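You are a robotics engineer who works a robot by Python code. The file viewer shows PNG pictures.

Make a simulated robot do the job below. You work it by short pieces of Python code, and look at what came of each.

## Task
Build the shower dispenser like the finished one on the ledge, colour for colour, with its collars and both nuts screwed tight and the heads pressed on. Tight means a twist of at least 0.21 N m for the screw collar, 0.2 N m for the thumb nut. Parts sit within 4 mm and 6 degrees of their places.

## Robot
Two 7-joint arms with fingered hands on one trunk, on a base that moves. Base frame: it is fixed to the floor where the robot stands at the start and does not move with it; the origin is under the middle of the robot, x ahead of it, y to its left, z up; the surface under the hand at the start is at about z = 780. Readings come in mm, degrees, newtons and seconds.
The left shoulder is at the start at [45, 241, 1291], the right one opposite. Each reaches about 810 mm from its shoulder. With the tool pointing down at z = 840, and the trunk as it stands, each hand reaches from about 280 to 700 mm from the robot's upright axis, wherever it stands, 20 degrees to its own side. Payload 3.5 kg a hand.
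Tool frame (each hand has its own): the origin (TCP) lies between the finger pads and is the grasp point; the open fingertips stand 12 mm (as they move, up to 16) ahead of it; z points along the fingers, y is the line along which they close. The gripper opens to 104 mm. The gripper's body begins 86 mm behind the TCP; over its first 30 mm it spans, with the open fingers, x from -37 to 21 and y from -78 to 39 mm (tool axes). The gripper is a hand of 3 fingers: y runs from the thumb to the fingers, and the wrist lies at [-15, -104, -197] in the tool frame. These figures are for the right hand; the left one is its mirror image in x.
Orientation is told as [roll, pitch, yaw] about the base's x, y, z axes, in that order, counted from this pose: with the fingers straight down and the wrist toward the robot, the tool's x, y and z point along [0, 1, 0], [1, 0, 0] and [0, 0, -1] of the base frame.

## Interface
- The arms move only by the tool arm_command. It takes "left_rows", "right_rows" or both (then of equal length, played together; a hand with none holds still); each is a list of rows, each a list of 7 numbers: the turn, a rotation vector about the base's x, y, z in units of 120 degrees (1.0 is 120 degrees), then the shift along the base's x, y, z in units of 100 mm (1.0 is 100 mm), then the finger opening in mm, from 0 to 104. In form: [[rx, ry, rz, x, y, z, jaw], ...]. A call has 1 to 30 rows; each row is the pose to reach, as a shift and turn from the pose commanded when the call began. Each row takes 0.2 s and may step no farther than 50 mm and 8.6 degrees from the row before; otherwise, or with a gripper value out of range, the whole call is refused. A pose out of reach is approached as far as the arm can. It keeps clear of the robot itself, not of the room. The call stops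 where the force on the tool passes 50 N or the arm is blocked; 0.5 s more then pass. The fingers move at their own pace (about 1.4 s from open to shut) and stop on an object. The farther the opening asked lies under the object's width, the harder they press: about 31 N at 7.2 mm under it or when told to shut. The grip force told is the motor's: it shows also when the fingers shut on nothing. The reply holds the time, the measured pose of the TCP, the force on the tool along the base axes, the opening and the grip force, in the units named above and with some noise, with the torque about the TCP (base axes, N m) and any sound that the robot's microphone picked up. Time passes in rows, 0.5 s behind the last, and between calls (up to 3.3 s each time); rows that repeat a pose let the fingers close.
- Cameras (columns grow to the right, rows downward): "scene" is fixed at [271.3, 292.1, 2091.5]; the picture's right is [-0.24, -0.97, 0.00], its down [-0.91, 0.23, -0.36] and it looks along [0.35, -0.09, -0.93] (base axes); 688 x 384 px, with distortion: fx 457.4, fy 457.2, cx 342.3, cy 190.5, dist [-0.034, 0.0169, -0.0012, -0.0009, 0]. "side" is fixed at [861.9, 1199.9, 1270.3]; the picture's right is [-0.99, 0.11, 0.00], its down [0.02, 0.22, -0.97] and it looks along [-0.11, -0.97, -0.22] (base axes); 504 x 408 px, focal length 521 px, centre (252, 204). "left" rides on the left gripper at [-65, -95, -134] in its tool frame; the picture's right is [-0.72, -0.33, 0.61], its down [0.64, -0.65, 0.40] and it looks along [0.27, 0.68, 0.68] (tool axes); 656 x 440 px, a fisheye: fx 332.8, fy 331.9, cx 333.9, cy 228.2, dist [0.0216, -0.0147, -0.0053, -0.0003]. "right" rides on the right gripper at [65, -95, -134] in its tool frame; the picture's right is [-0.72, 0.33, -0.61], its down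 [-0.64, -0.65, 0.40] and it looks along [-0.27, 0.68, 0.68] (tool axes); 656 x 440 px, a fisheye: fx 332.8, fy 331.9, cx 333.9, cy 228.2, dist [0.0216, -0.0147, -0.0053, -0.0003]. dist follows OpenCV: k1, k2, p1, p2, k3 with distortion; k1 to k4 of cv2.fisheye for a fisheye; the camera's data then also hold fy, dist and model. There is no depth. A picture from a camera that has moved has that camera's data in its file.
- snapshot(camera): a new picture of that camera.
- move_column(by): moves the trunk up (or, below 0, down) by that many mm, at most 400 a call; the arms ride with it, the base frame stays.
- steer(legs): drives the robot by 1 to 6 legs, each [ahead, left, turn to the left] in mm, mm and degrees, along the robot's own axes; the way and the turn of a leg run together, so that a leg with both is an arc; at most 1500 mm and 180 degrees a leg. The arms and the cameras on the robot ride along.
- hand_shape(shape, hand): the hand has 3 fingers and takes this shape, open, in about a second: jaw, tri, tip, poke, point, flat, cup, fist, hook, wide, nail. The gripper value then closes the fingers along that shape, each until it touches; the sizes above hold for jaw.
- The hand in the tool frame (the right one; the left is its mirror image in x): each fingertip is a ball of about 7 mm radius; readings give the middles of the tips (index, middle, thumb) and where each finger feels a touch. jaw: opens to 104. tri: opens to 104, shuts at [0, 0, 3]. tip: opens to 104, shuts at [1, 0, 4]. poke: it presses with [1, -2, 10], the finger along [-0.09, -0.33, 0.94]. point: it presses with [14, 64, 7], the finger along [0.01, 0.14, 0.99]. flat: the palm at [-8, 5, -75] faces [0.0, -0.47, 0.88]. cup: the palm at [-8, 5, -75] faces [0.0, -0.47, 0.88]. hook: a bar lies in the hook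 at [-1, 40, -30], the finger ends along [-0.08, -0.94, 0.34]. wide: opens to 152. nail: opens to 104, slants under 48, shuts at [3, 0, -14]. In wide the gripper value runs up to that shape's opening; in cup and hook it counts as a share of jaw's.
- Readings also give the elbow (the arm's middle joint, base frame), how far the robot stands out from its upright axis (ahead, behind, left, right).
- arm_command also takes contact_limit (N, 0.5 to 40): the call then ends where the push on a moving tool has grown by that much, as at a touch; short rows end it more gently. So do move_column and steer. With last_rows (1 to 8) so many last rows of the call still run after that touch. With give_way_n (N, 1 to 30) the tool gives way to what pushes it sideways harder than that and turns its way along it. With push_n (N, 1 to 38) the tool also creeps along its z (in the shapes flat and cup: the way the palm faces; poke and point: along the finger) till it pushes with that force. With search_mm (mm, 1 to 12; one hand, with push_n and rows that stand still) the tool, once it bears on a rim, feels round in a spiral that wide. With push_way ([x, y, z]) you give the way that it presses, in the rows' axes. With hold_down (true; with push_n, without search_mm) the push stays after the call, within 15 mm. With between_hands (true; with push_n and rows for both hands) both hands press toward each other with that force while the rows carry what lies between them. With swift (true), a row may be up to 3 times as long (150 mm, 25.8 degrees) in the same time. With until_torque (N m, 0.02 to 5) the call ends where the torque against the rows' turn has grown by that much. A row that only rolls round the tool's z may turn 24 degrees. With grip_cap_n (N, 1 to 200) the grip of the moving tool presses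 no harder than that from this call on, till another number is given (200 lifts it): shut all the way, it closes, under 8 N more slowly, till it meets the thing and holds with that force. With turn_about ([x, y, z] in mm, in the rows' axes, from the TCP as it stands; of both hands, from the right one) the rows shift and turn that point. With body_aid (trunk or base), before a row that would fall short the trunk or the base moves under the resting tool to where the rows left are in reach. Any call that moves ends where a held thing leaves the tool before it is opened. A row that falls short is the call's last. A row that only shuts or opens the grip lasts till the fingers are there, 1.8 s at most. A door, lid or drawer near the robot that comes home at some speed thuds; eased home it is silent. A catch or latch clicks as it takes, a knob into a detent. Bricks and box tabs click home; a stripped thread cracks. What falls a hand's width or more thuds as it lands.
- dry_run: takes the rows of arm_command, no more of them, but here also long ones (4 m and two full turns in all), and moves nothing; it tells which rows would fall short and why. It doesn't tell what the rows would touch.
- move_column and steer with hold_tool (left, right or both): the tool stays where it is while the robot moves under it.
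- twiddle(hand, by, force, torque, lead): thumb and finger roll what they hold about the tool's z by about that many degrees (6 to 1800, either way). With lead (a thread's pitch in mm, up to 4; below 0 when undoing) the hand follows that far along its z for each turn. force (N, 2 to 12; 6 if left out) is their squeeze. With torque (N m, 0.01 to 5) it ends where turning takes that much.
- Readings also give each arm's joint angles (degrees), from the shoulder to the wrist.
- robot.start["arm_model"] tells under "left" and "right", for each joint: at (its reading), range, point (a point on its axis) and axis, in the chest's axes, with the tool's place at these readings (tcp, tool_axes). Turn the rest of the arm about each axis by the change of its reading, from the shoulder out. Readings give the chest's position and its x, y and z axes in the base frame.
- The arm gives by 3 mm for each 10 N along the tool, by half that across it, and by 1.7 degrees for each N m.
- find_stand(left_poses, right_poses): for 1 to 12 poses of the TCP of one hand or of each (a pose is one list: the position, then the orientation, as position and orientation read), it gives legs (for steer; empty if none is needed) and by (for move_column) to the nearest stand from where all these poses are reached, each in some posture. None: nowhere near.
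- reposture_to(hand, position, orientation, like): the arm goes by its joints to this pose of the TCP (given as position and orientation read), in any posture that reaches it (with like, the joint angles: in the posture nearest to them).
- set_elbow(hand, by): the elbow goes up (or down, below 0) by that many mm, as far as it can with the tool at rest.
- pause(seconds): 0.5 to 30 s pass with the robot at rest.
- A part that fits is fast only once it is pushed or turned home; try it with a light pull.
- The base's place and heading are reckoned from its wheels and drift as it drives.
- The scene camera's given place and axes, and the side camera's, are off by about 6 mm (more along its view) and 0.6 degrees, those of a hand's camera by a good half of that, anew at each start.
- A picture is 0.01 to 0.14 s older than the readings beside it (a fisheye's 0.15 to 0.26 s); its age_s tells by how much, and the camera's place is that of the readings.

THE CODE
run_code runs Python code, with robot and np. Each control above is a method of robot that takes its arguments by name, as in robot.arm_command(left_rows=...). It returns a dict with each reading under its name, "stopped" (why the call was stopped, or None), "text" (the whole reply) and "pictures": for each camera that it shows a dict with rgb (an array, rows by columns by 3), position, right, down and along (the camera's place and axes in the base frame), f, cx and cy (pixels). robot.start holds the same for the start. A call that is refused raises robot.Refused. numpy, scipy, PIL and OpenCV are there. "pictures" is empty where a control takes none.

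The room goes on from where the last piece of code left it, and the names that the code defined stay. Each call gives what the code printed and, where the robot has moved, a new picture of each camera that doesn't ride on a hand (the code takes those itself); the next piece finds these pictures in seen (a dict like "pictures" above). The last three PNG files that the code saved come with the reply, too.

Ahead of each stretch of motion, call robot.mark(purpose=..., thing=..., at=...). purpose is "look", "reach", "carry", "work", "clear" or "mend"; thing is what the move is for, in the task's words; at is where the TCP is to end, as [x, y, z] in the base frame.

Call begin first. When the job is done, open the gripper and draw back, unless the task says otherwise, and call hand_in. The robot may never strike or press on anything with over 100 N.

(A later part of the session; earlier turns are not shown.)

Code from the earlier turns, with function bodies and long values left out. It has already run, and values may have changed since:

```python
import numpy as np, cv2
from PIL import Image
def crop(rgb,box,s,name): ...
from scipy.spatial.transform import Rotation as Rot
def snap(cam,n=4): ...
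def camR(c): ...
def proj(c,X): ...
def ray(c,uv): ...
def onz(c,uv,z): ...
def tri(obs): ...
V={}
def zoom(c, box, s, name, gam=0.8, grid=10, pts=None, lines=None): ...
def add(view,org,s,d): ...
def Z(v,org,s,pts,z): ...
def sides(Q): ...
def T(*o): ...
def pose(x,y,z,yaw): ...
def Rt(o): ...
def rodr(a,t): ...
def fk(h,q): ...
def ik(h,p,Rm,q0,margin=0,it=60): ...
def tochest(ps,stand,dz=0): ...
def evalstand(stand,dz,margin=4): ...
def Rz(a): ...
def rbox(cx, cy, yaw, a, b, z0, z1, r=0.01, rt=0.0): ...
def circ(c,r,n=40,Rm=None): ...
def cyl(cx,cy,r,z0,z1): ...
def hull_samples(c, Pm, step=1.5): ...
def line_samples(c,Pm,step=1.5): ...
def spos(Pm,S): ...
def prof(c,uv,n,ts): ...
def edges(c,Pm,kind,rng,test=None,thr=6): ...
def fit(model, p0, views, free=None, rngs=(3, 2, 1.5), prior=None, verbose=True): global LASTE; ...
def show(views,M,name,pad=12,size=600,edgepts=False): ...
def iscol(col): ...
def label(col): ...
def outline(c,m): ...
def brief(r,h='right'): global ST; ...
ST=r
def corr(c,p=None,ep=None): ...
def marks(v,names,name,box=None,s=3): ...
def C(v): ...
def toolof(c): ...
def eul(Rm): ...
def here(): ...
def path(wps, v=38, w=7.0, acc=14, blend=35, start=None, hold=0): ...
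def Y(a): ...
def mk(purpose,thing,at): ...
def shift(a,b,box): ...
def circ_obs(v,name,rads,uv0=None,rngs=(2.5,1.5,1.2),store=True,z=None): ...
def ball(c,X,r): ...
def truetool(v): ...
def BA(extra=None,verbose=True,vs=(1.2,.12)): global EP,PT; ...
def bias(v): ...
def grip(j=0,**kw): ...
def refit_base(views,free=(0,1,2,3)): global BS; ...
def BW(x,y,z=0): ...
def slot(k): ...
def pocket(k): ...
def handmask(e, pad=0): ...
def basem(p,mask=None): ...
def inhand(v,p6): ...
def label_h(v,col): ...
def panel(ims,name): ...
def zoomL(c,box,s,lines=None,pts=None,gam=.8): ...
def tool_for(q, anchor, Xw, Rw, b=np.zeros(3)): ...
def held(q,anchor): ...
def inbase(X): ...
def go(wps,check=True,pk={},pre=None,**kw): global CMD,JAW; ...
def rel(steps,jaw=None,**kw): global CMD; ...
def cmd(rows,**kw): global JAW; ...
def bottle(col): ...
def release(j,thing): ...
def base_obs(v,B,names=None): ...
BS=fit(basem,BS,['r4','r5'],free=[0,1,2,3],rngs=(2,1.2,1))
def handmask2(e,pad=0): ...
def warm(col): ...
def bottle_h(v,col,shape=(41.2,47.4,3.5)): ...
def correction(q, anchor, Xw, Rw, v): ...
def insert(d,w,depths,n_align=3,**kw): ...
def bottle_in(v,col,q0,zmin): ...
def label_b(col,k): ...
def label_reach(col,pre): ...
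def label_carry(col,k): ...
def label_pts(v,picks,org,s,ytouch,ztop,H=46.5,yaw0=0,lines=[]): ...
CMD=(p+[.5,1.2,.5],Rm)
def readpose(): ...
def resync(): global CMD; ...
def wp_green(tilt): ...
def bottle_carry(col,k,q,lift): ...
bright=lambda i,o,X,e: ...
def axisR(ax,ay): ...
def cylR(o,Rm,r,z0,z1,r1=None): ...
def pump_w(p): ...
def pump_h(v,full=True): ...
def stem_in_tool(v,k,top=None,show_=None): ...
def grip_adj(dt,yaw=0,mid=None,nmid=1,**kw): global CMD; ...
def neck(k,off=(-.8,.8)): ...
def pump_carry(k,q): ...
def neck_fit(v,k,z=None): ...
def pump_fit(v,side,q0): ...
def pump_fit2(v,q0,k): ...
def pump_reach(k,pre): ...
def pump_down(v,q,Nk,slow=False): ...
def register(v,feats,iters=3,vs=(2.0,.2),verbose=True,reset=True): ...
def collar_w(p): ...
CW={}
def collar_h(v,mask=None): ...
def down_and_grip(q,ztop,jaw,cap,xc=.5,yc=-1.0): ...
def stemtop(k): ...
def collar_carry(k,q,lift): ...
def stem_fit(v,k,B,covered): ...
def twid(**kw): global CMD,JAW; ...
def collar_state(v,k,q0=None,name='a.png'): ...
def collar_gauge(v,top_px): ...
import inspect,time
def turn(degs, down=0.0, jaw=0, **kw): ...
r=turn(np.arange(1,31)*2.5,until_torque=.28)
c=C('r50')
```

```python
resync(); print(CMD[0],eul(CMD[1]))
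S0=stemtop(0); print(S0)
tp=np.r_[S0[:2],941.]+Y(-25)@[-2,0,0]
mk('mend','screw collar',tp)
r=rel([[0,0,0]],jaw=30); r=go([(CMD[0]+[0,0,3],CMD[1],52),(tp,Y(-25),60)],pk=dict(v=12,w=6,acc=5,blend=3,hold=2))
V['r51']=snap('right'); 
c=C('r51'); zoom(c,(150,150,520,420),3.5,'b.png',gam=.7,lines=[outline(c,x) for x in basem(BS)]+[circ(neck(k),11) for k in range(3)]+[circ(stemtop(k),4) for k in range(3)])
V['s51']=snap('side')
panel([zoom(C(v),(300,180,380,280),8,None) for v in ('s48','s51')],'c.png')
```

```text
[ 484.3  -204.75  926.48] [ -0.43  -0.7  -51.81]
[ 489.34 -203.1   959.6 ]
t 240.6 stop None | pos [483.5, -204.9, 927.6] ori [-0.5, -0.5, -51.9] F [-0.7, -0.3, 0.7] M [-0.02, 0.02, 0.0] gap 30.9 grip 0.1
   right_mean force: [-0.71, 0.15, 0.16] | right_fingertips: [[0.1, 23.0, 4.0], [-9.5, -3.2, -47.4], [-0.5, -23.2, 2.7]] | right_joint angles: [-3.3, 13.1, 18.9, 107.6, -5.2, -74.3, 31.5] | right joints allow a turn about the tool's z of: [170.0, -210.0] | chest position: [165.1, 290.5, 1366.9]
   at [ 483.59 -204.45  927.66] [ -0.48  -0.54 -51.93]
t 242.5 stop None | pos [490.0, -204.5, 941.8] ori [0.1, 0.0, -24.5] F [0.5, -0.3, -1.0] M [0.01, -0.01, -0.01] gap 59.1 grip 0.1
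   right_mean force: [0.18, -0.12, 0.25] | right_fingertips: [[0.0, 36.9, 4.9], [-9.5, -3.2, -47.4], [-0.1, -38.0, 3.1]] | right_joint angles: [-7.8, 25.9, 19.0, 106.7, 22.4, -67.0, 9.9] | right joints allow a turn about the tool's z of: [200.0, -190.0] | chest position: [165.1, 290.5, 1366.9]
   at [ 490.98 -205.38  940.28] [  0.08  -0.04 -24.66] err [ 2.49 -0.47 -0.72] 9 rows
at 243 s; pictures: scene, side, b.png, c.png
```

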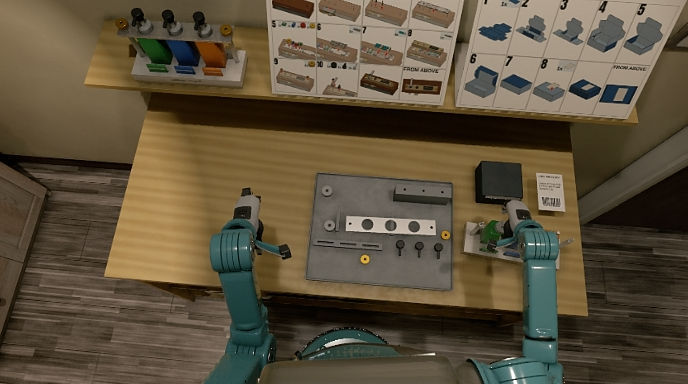

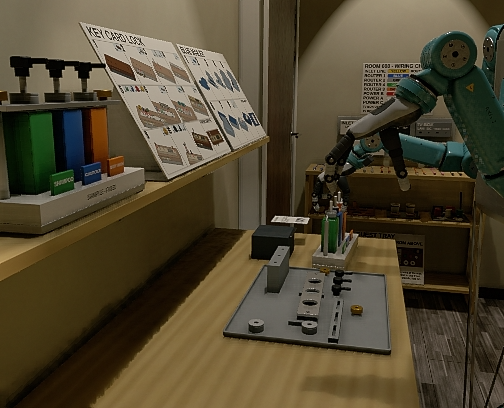

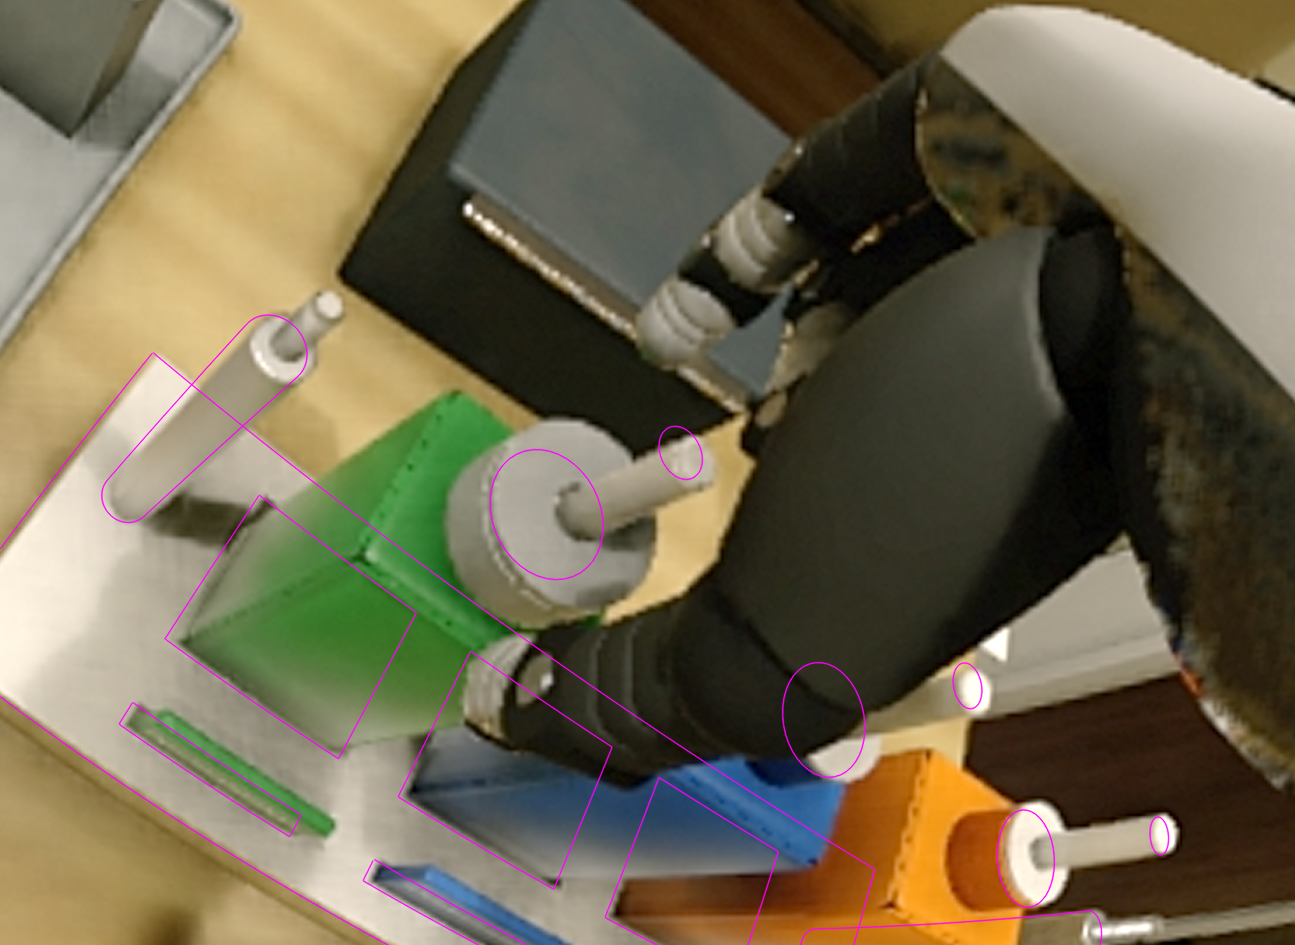

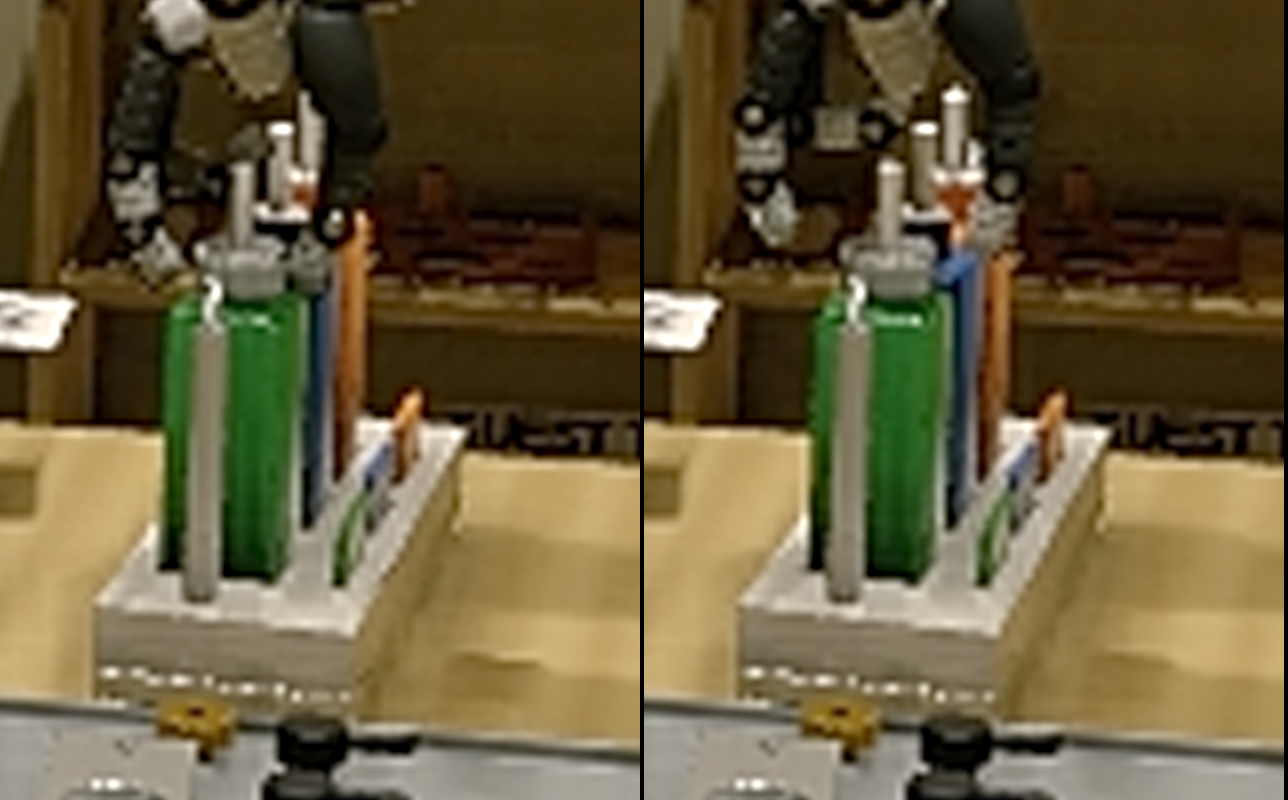

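```python
r=robot.hand_shape(shape='tri',hand='right'); brief(r); JAW=104; print(r['right_fingertips'])
V['r52']=snap('right'); c=C('r52')
B=fit(basem,BS,['r52'],free=[0,1,2,3],rngs=(3,2,1.2,1))
def collar_free(v,k,B,ztop,q0=None):
    c=C(v); zt=B[3]+144.3; cen=Rz(B[2])@np.array([0,(1-k)*B[4],0.])+[B[0],B[1],0]
    def m(p):
        o=np.array(p[:3]); st=cylR(np.r_[p[3:5],zt],np.eye(3),4,0,o[2]-zt); poly=proj(c,outline(c,(st,'hull',None))).astype(np.float32)
        t=lambda i,o_,X,e:~(np.array([cv2.pointPolygonTest(poly,(float(a),float(b)),True)>-1.5 for a,b in e])|HM(e))
        return [(cyl(o[0],o[1],15.8,o[2]-15.3,o[2]),'hull',t),(circ(o,15.8),'line',t),(st,'hull',lambda i,o_,X,e:~HM(e)&(X[:,2]>o[2]+3))]
    p=fit(m,[cen[0],cen[1],B[3]+ztop,cen[0],cen[1]] if q0 is None else q0,[v],rngs=(4,3,2,1.2),prior=lambda q:(q[:2]-q[3:5])*4)
    tp,tR=truetool(v); print('collar top over base %.1f'%(p[2]-B[3]),'off in base',Rz(B[2]).T@(p[:3]-cen)*[1,1,0],'in tool',(p[:3]-tp)@tR)
    return p,m(p)
HM=lambda e:np.zeros(len(e),bool)
p,M=collar_free('r52',0,B,115.5)
zoom(c,(200,170,480,400),4,'a.png',gam=.7,lines=[outline(c,x) for x in M])
```

```text
t 243.4 stop None | pos [490.2, -204.5, 941.9] ori [0.1, -0.1, -24.6] F [-0.3, 1.3, -2.0] M [0.0, -0.01, 0.0] gap 94.8 grip 0.0
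[[8.7, 54.2, 4.3], [-8.8, 52.4, 4.2], [0.4, -58.8, 0.7]]
fit [ 460.1  -266.04  -25.11  815.09   68.16   44.19   50.19  -42.04    6.07   47.09  -10.92   90.34  270.59  119.12] n 575 med 0.16 sd [0.04 0.04 0.03 0.14]
fit [ 487.33 -203.29  933.7   488.46 -205.8 ] n 246 med 0.18 sd [0.09 0.14 0.22 0.08 0.1 ]
collar top over base 118.6 off in base [-1.96  0.22  0.  ] in tool [ 0.36 -4.38  6.82]
at 243 s; pictures: scene, side, a.png
```

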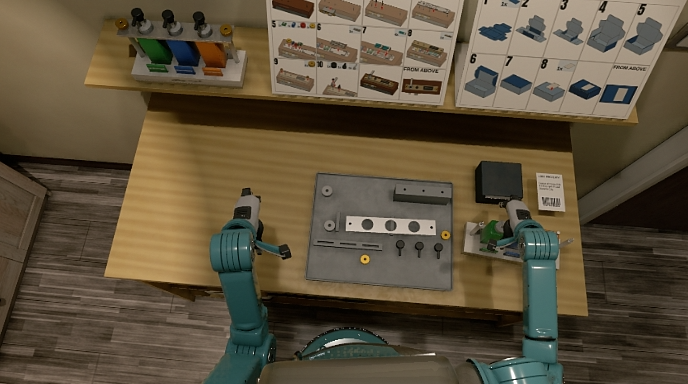

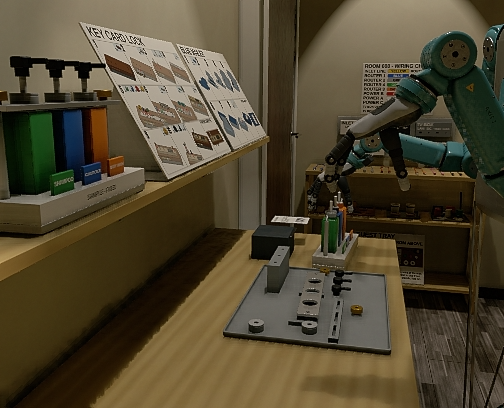

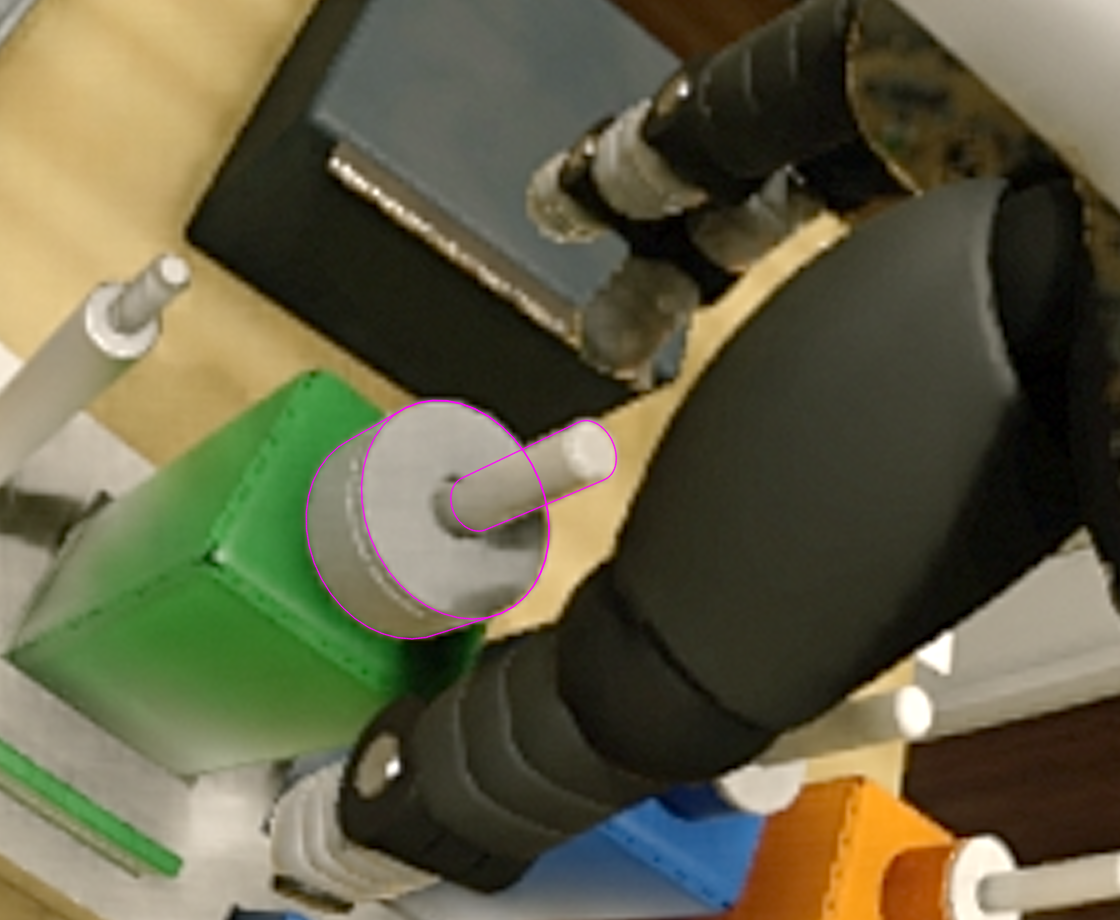

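```python
im,q=collar_gauge('r52',np.array([347,283.]))
print(q)
d=CMD[1]@np.array([q[0]-0.2,q[1]+0.5,q[2]+3.3]); print(d)
mk('reach','screw collar',CMD[0]+d)
J=[80,64,52,46]
rows=[[0,0,0,*(d*f/100),j] for f,j in zip((.3,.6,.85,1),J)]
r=cmd([[float(a) for a in x] for x in rows],contact_limit=4); CMD=(CMD[0]+d,CMD[1]) if r['stopped'] is None else None
if r['stopped'] is None:
    r=grip(0,grip_cap_n=28)
    V['r53']=snap('right'); zoom(C('r53'),(200,170,480,400),4,'a.png',gam=.7)
```

```text
r52 collar top over base 115.9 r 16.23 vs stem [0.25 0.01] in tool [-0.94 -2.73  9.5 ] 73
[-0.94 -2.73  9.5 ]
[ -2.5   -0.09 -12.8 ]
t 244.8 stop None | pos [488.8, -204.0, 929.1] ori [0.1, -0.1, -24.6] F [0.5, 0.3, 0.2] M [0.01, 0.01, 0.02] gap 52.0 grip 0.1
   right_fingertips: [[7.6, 31.6, 3.9], [-9.6, 29.6, 3.6], [0.3, -36.2, 4.3]] | right_joint angles: [-8.4, 25.3, 18.8, 104.9, 22.1, -64.5, 9.4] | right joints allow a turn about the tool's z of: [200.0, -180.0] | chest position: [165.1, 290.5, 1366.9]
t 246.1 stop None | pos [488.6, -204.1, 929.1] ori [0.1, -0.1, -24.6] F [-0.5, 0.5, -0.9] M [-0.01, -0.02, 0.01] gap 23.4 grip 19.5
   right_mean force: [0.2, -0.09, 0.05] | right_fingertips: [[9.1, 18.1, 3.5], [-9.3, 16.5, 4.8], [0.5, -22.7, 2.9]] | right_touch: [[6.5, 12.2, 4.0], [-4.1, 11.8, 4.1], [0.3, -16.4, 2.5]] | right_joint angles: [-8.4, 25.3, 18.8, 105.0, 22.2, -64.6, 9.4] | right joints allow a turn about the tool's z of: [200.0, -180.0] | chest position: [165.1, 290.5, 1366.9]
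at 246 s; pictures: scene, side, a.png
```

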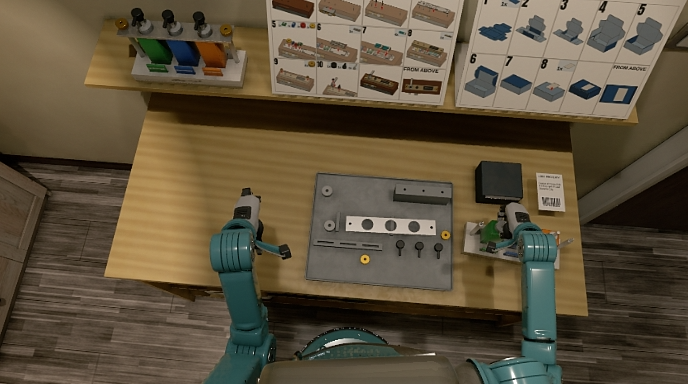

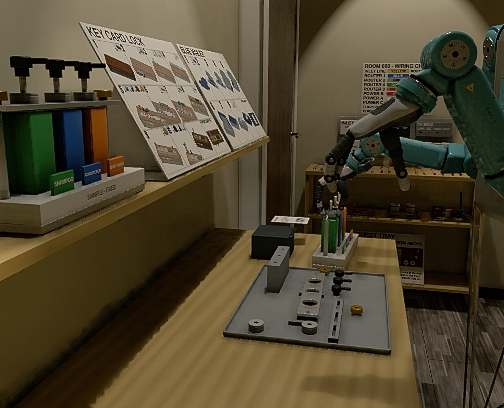

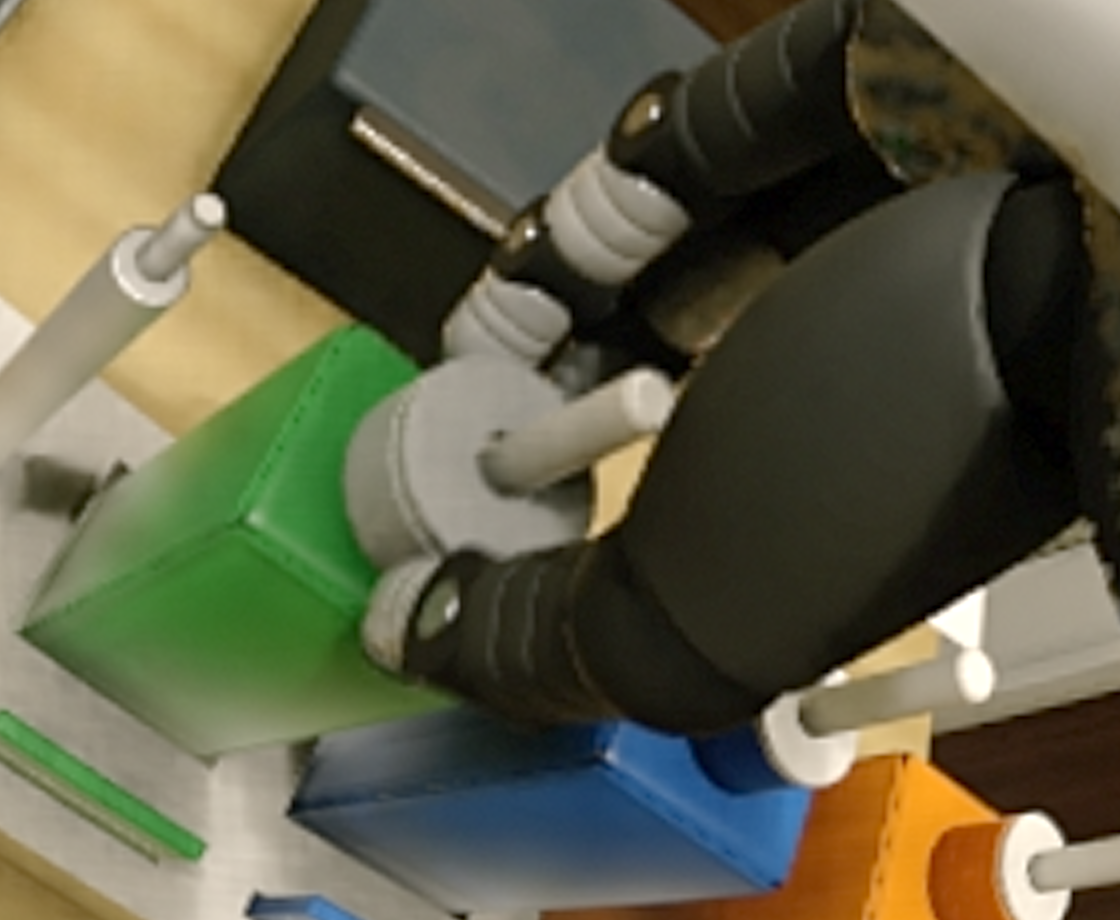

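```python
mk('work','screw collar',CMD[0])
ax=CMD[1]@np.array([.8,-1.4,0])
r=turn(np.arange(1,13)*2.0,until_torque=.28,turn_about=[float(a) for a in ax])
V['r54']=snap('right'); zoom(C('r54'),(200,170,480,400),4,'a.png',gam=.7)
```

```text
t 250.2 stop stopped in row 11 (right hand): the torque grew by the amount asked; the commanded pose is now the measured one | pos [488.3, -204.0, 929.1] ori [0.4, -0.2, -44.3] F [0.3, -0.6, 0.5] M [-0.01, -0.01, 0.32] gap 18.3 grip 28.1
   right_fingertips: [[8.8, 17.8, 4.3], [-8.2, 16.9, 4.1], [-0.8, -19.6, 3.8]] | right_touch: [[7.3, 14.9, 4.0], [-6.2, 13.1, 4.1], [-1.1, -15.6, 3.1]] | right_joint angles: [-4.5, 16.1, 19.5, 107.1, 2.9, -71.4, 25.3] | right joints allow a turn about the tool's z of: [180.0, -200.0] | chest position: [165.0, 290.4, 1366.9]
   at [ 487.88 -205.46  928.52] [  0.42  -0.18 -44.3 ]
at 250 s; pictures: scene, side, a.png
```

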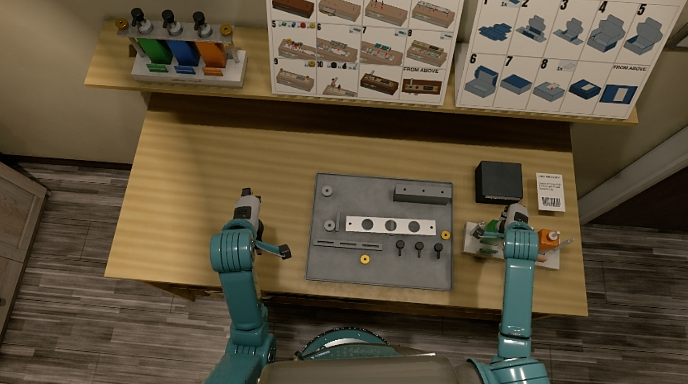

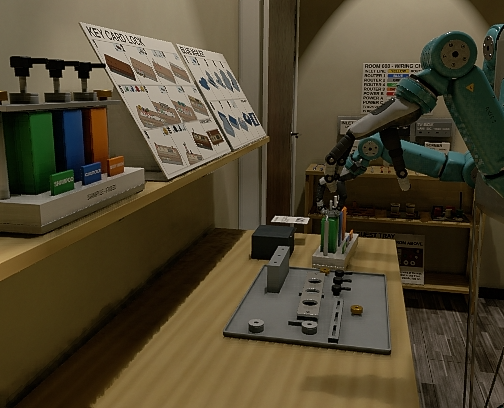

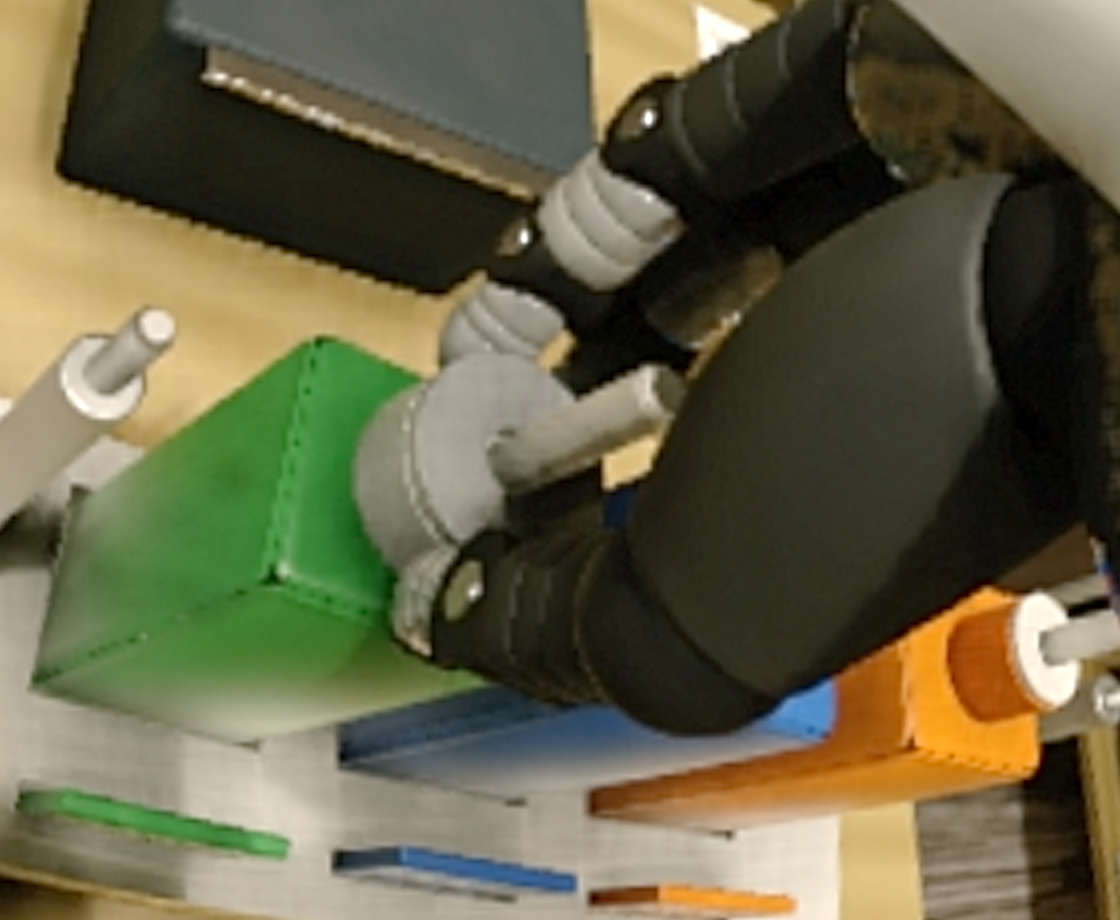

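```python
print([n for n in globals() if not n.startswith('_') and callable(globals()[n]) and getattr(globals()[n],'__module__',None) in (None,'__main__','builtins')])
Ms=[robot.snapshot(camera='side') for i in range(6)]
print([m.get('right_moment') for m in Ms])
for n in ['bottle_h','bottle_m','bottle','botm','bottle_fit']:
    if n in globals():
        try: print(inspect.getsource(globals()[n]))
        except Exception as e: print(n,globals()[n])
```

```text
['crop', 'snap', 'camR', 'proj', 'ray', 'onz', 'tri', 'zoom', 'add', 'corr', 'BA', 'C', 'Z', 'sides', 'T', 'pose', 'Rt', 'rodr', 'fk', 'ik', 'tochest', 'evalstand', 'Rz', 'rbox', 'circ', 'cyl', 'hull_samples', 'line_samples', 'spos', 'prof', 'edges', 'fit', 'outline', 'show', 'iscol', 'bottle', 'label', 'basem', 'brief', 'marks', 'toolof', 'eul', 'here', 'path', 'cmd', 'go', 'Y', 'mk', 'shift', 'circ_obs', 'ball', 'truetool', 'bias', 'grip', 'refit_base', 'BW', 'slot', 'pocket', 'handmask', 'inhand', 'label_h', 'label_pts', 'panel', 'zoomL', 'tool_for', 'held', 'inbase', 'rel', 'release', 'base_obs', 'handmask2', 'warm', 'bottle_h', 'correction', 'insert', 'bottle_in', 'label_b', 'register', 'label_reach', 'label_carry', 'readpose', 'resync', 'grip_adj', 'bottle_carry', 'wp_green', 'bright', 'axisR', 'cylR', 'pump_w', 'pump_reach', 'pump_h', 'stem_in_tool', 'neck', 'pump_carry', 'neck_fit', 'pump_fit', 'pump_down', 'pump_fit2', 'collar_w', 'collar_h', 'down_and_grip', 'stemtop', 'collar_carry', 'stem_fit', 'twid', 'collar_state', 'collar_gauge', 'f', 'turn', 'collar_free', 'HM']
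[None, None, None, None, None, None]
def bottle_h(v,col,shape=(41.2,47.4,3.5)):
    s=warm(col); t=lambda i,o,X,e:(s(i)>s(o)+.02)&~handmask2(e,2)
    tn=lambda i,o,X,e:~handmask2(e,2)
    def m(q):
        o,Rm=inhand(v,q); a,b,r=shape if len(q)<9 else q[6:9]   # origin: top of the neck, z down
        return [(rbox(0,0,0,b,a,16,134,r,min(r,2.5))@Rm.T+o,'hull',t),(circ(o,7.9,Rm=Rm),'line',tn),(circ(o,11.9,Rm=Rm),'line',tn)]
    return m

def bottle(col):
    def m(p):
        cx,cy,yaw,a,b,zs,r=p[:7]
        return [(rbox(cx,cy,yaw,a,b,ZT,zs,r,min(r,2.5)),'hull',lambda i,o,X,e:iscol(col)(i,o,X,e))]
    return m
at 250 s; pictures: none, as the robot has not moved
```

```python
print(CW)
def bottle_w(v,k,B,col,mask=None):
    mask=mask or (lambda e:handmask2(e,3))
    s=warm(col); t=lambda i,o,X,e:(s(i)>s(o)+.02)&~mask(e)&(X[:,2]>B[3]+3)
    cen=Rz(B[2])@np.array([0,(1-k)*B[4],0.])+[B[0],B[1],B[3]-22]
    def m(p):
        Rm=Rz(B[2])@Rot.from_rotvec(np.radians(p[2:5])).as_matrix()
        return [(rbox(0,0,0,41.2,47.4,0,118,3.5,2.5)@Rm.T+cen+Rz(B[2])@np.r_[p[:2],0],'hull',t)]
    p=fit(m,np.zeros(5),[v],rngs=(5,3,2,1.2),prior=lambda p:p*[.5,.5,.3,.3,.1]); return p,m(p)
B=fit(basem,BS,['r54'],free=[0,1,2,3],rngs=(3,2,1.2,1))
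p,M=bottle_w('r54',0,B,'green')
zoom(C('r54'),(170,200,400,400),5,'a.png',gam=.7,lines=[outline(C('r54'),x) for x in M+basem(B)])
resync()
for yaw in (-18.6,0):
    rows=path([(CMD[0]+[0,0,60],Y(-30),60),(np.array([600,100,985.]),Y(yaw),60),(np.r_[638.9,232,815.],Y(yaw),60),(np.r_[638.9,232,797.],Y(yaw),60)],start=CMD,v=45)
    print(len(rows),robot.dry_run(right_rows=rows)['text'])
```

```text
{'c1': array([745.89, 214.51, 800.23,  15.87,   4.35,  15.77]), 'c2': array([638.91, 232.01, 799.85,  15.93,   4.64,  15.57]), 'c3': array([428.12,   4.44, 800.16,  15.79,   4.49,  15.39])}
fit [ 460.04 -265.28  -24.78  815.92   68.16   44.19   50.19  -42.04    6.07   47.09  -10.92   90.34  270.59  119.12] n 611 med 0.18 sd [0.03 0.04 0.02 0.12]
fit [ 0.03 -0.02  0.83  0.12 -1.62] n 73 med 0.11 sd [0.47 0.4  0.28 0.31 0.79]
18 every row is in reach
right fingertips at the last pose, as now bent (base frame): [[659.0, 235.0, 793.0], [653.0, 219.0, 793.0], [620.0, 238.0, 794.0]]
18 every row is in reach
right fingertips at the last pose, as now bent (base frame): [[657.0, 241.0, 793.0], [656.0, 224.0, 793.0], [619.0, 231.0, 794.0]]
at 250 s; pictures: scene, side, a.png
```

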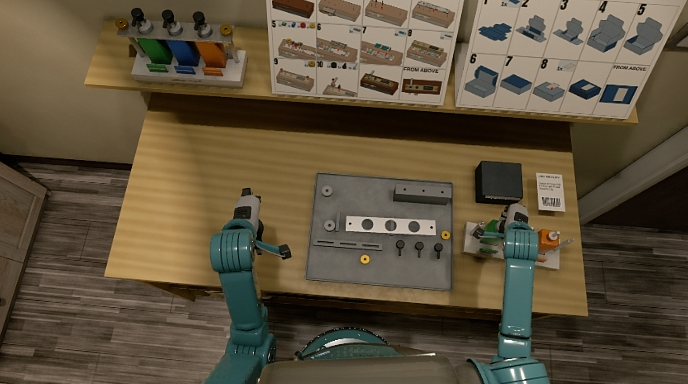

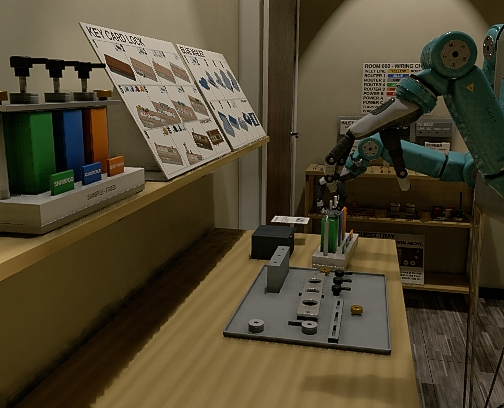

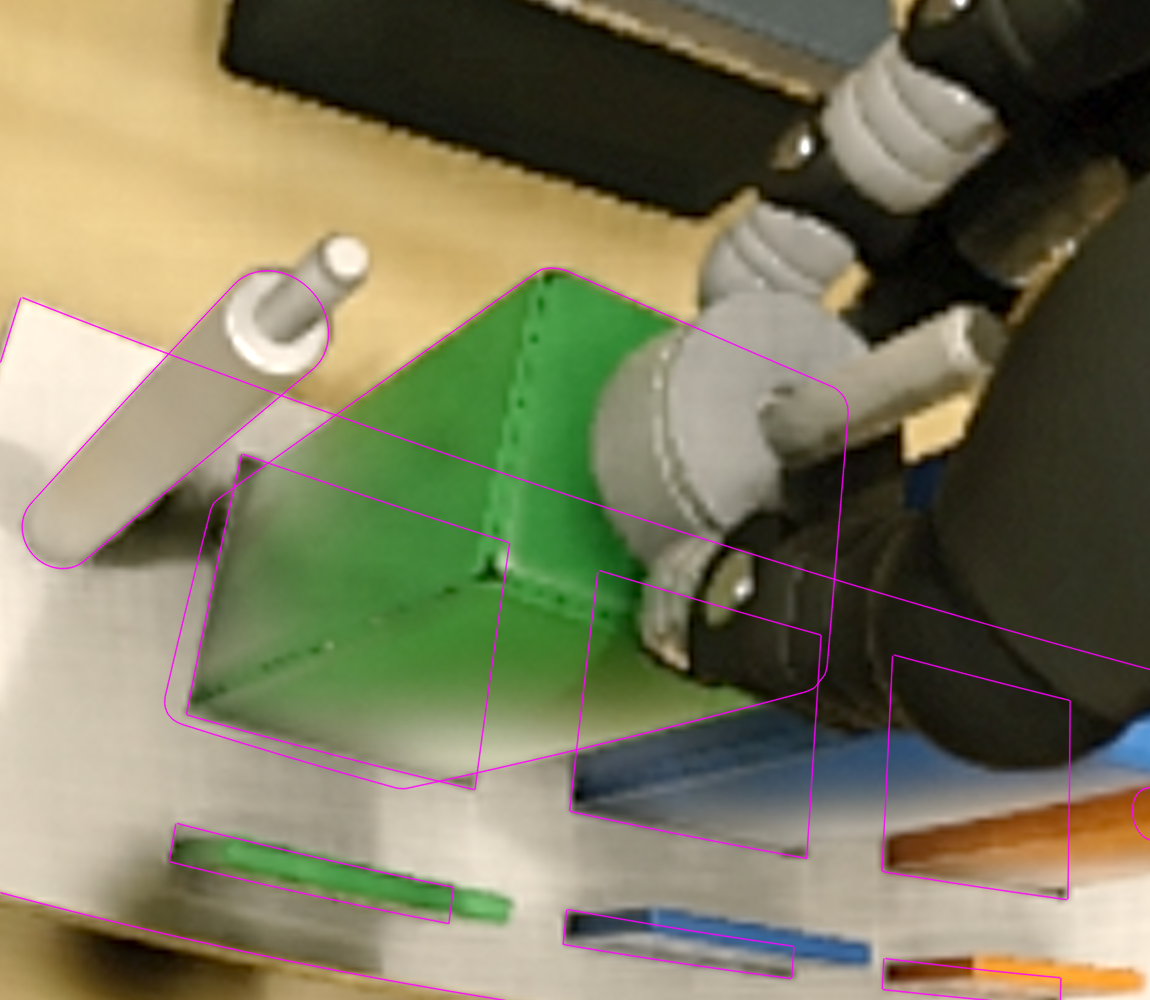

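```python
mk('clear','screw collar',CMD[0]+[0,0,55])
r=cmd([[0,0,3.5/120,0,0,0,0.],[0,0,3.5/120,0,0,0,44.]]); CMD=(CMD[0],Rz(3.5)@CMD[1])
c2=CW['c2']; tp=np.r_[c2[:2],816.]
mk('reach','screw collar',tp-[0,0,19])
r=go([(CMD[0]+[0,0,62],Y(-36),46),(np.array([560,20,975.]),Y(-15),46),(tp+[0,0,45],Y(-2),46),(tp,Y(-2),46)],pk=dict(v=42,w=7,acc=12,blend=[22,70,30],hold=2))
V['r55']=snap('right'); c=C('r55')
p=fit(collar_w,c2,['r55'],free=[0,1],rngs=(6,4,2,1.2)); tp_,tR=truetool('r55'); q=(p[:3]-tp_)@tR; print(q)
zoom(c,(150,170,480,440),3.5,'a.png',gam=.7,lines=[outline(c,x) for x in collar_w(p)])
```

```text
t 251.6 stop None | pos [488.6, -203.9, 929.8] ori [0.4, -0.2, -41.3] F [0.4, -0.2, 0.2] M [-0.04, -0.05, -0.01] gap 42.0 grip 0.0
   right_fingertips: [[8.6, 29.4, 4.1], [-8.1, 28.8, 3.9], [0.3, -30.9, 2.8]] | right_joint angles: [-5.2, 17.4, 19.5, 107.1, 5.7, -70.5, 23.0] | right joints allow a turn about the tool's z of: [180.0, -200.0] | chest position: [165.1, 290.5, 1366.9]
t 255.8 stop None | pos [638.9, 233.7, 814.0] ori [-0.1, 0.2, -2.8] F [0.0, -0.2, 0.8] M [-0.01, 0.04, 0.02] gap 44.7 grip 0.1
   right_mean force: [-0.19, -0.04, -0.53] | right_fingertips: [[8.7, 30.4, 3.7], [-8.3, 30.5, 4.4], [-0.4, -30.7, 3.4]] | right_joint angles: [31.5, -2.1, -55.5, 54.1, -8.0, -50.4, 57.5] | right joints allow a turn about the tool's z of: [20.0, -40.0] | chest position: [165.2, 290.5, 1366.8]
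   at [638.67 231.3  814.49] [-0.1   0.13 -2.81] err [-0.24 -0.7  -1.51] 20 rows
fit [640.36 231.04 799.85  15.93   4.64  15.57] n 154 med 0.24 sd [0.05 0.05]
[-0.16  1.73 14.63]
at 256 s; pictures: scene, side, a.png
```

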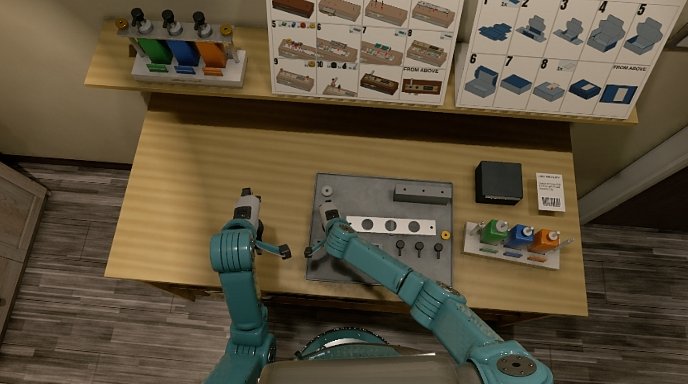

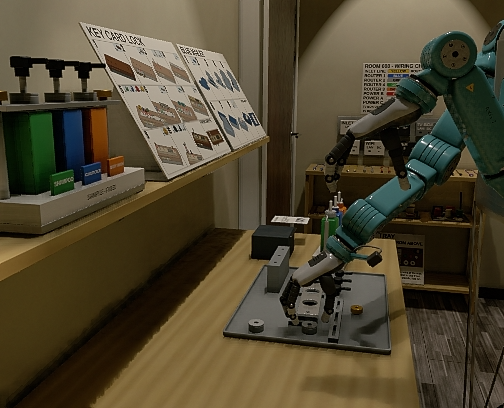

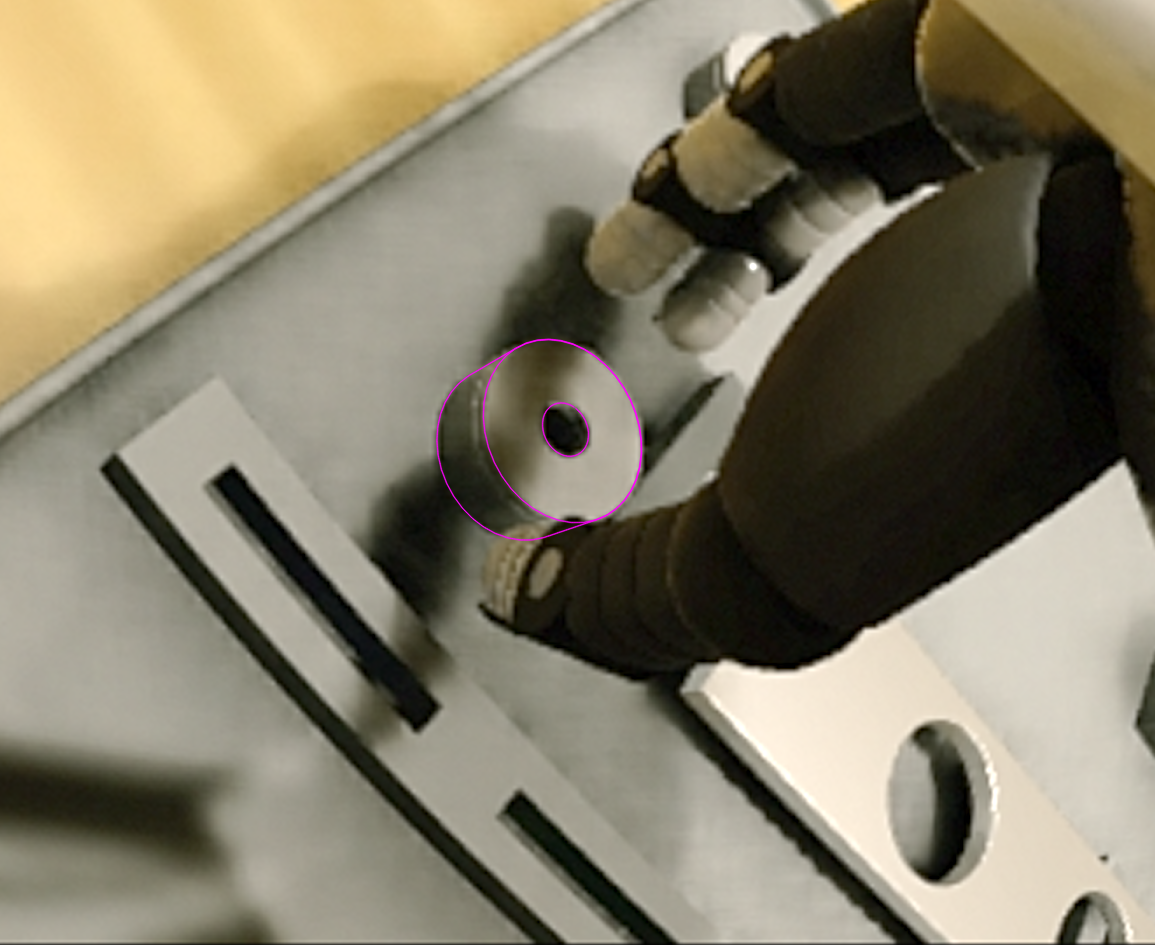

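```python
for u in [(220,378),(440,640),(600,820)]:
    X=onz(c,np.array(u)/3.5+[150,170],793.6)[0]; print('rack edge in tool',(X-tp_)@tR)
for u in [(728,373),(650,470)]:
    X=onz(c,np.array(u)/3.5+[150,170],794)[0]; print('bar edge in tool',(X-tp_)@tR)
```

```text
rack edge in tool [ 50.63 -25.71  20.86]
rack edge in tool [  0.85 -39.36  20.98]
rack edge in tool [-37.78 -51.35  21.07]
bar edge in tool [-29.32  39.73  20.44]
bar edge in tool [-21.19   9.77  20.5 ]
at 256 s; pictures: none, as the robot has not moved
```

```python
r=down_and_grip(q,-2.8,41,12,xc=.4,yc=-1.0)
V['r56']=snap('right'); c=C('r56')
zoom(c,(200,170,480,400),4,'a.png',gam=.7)
```

```text
t 257.1 stop None | pos [643.5, 230.8, 798.1] ori [-0.1, 0.2, -2.8] F [-1.2, -0.8, 0.4] M [-0.01, 0.0, -0.02] gap 40.5 grip 0.0
   right_fingertips: [[9.3, 27.2, 4.2], [-8.3, 26.8, 3.9], [-0.2, -27.7, 2.8]] | right_joint angles: [35.6, -2.6, -63.7, 46.5, -4.5, -45.9, 64.1] | right joints allow a turn about the tool's z of: [20.0, -30.0] | chest position: [166.0, 291.4, 1364.7]
   at [642.34 229.77 798.02] [-0.05  0.08 -2.78]
t 258.4 stop None | pos [643.4, 230.6, 798.2] ori [-0.2, 0.2, -2.8] F [-0.1, -0.8, -0.5] M [0.01, -0.02, -0.02] gap 25.9 grip 12.1
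   right_mean force: [0.18, -0.12, -0.13] | right_fingertips: [[8.7, 19.8, 4.0], [-9.1, 19.4, 3.1], [0.4, -19.7, 2.1]] | right_touch: [[6.7, 15.0, 4.4], [-6.1, 15.2, 2.9], [-1.2, -15.1, 2.0]] | right_joint angles: [35.6, -2.5, -63.7, 46.6, -4.5, -45.9, 64.0] | right joints allow a turn about the tool's z of: [20.0, -30.0] | chest position: [165.9, 291.5, 1364.7]
at 258 s; pictures: scene, side, a.png
```

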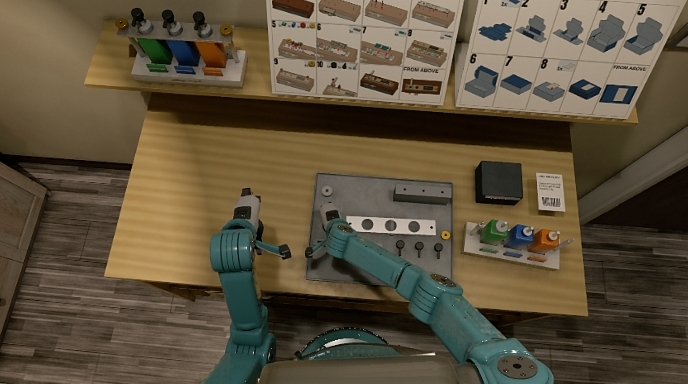

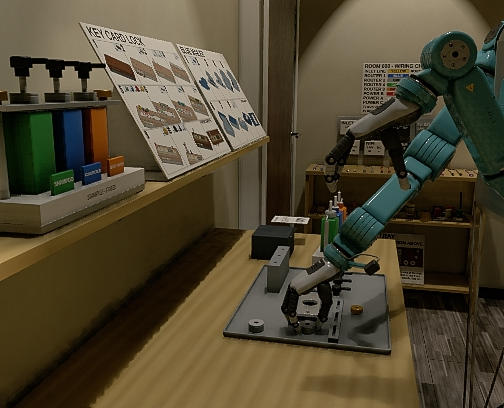

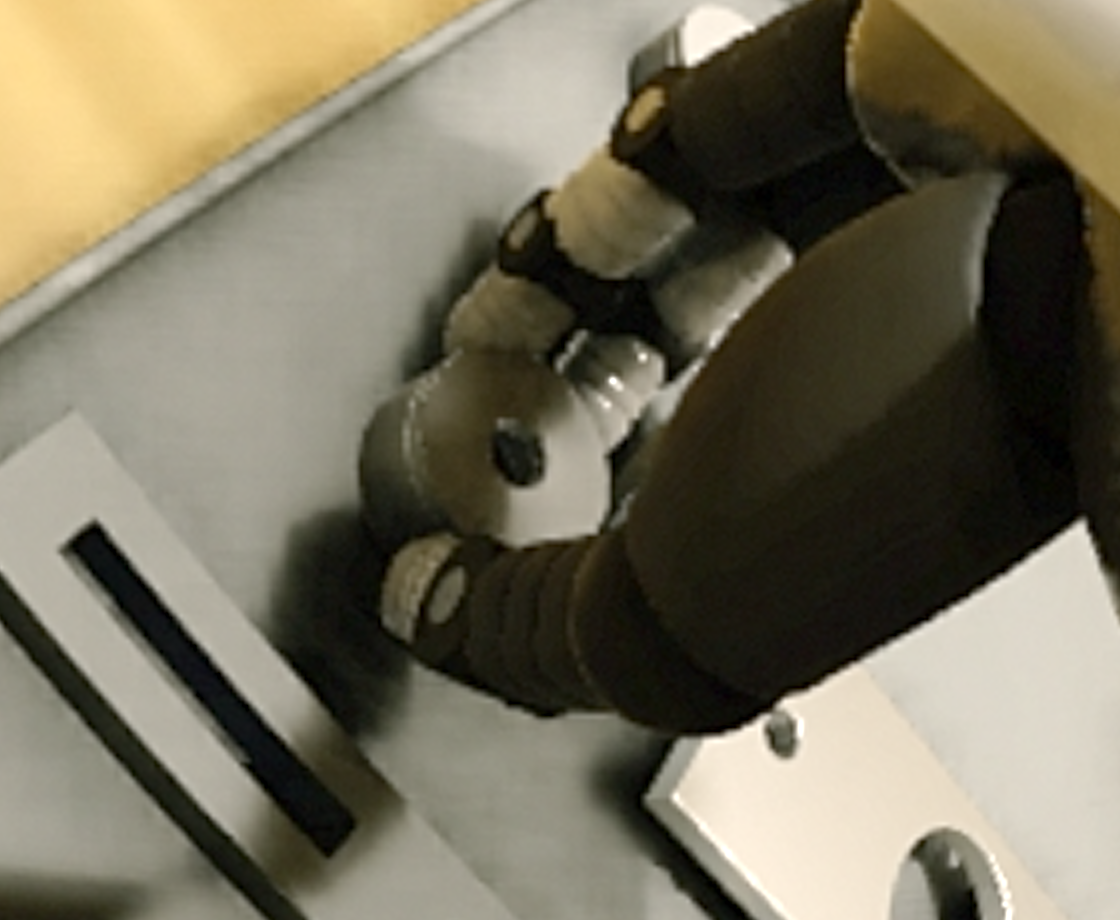

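```python
TRIPOLY=np.array([(380,588),(395,545),(440,532),(500,545),(560,540),(615,530),(640,470),(612,452),(590,400),(555,368),(540,352),(445,352),(450,315),(500,268),(505,225),(610,150),(640,80),(860,0),(1120,0),(1120,920),(1000,600),(760,730),(640,730),(540,718),(385,640)],float)/4+[200,170]
def HM(e,pad=1.): return np.array([cv2.pointPolygonTest(TRIPOLY.astype(np.float32),(float(a),float(b)),True)>-pad for a,b in e])
q=fit(collar_h('r56',HM),[.3,-.5,-2,0,0],['r56'],rngs=(4,3,2,1.2),prior=lambda q:np.r_[(q[2]+2)*1.5,q[3:5]*.3])
zoom(c,(250,220,400,340),7,'a.png',gam=.7,lines=[outline(c,x) for x in collar_h('r56',HM)(q)])
Q2=np.r_[q,0]
tp,tR=tool_for(np.r_[q[:3],0,0,0],[0,0,15.3],stemtop(1)+[0,0,5],Y(60)); print(tp)
wps=[(CMD[0]+[0,0,50],Y(0),0),(np.array([560,0,975.]),Y(25),0),(tp+[6,40,32],Y(52),0),(tp+[0,0,20],tR,0),(tp,tR,0)]
pk=dict(v=40,w=7,acc=10,blend=[20,60,25,10],hold=3)
rows=path(wps,start=CMD,**pk); print(len(rows),robot.dry_run(right_rows=rows)['text'])
```

```text
fit [ 1.71 -0.33 -4.34 -3.36 -5.67] n 89 med 0.34 sd [0.22 0.41 0.54 0.77 0.56]
[ 462.07 -265.39  975.56]
23 every row is in reach
right fingertips at the last pose, as now bent (base frame): [[465.0, -243.0, 971.0], [480.0, -253.0, 972.0], [452.0, -282.0, 973.0]]
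at 258 s; pictures: scene, side, a.png
```

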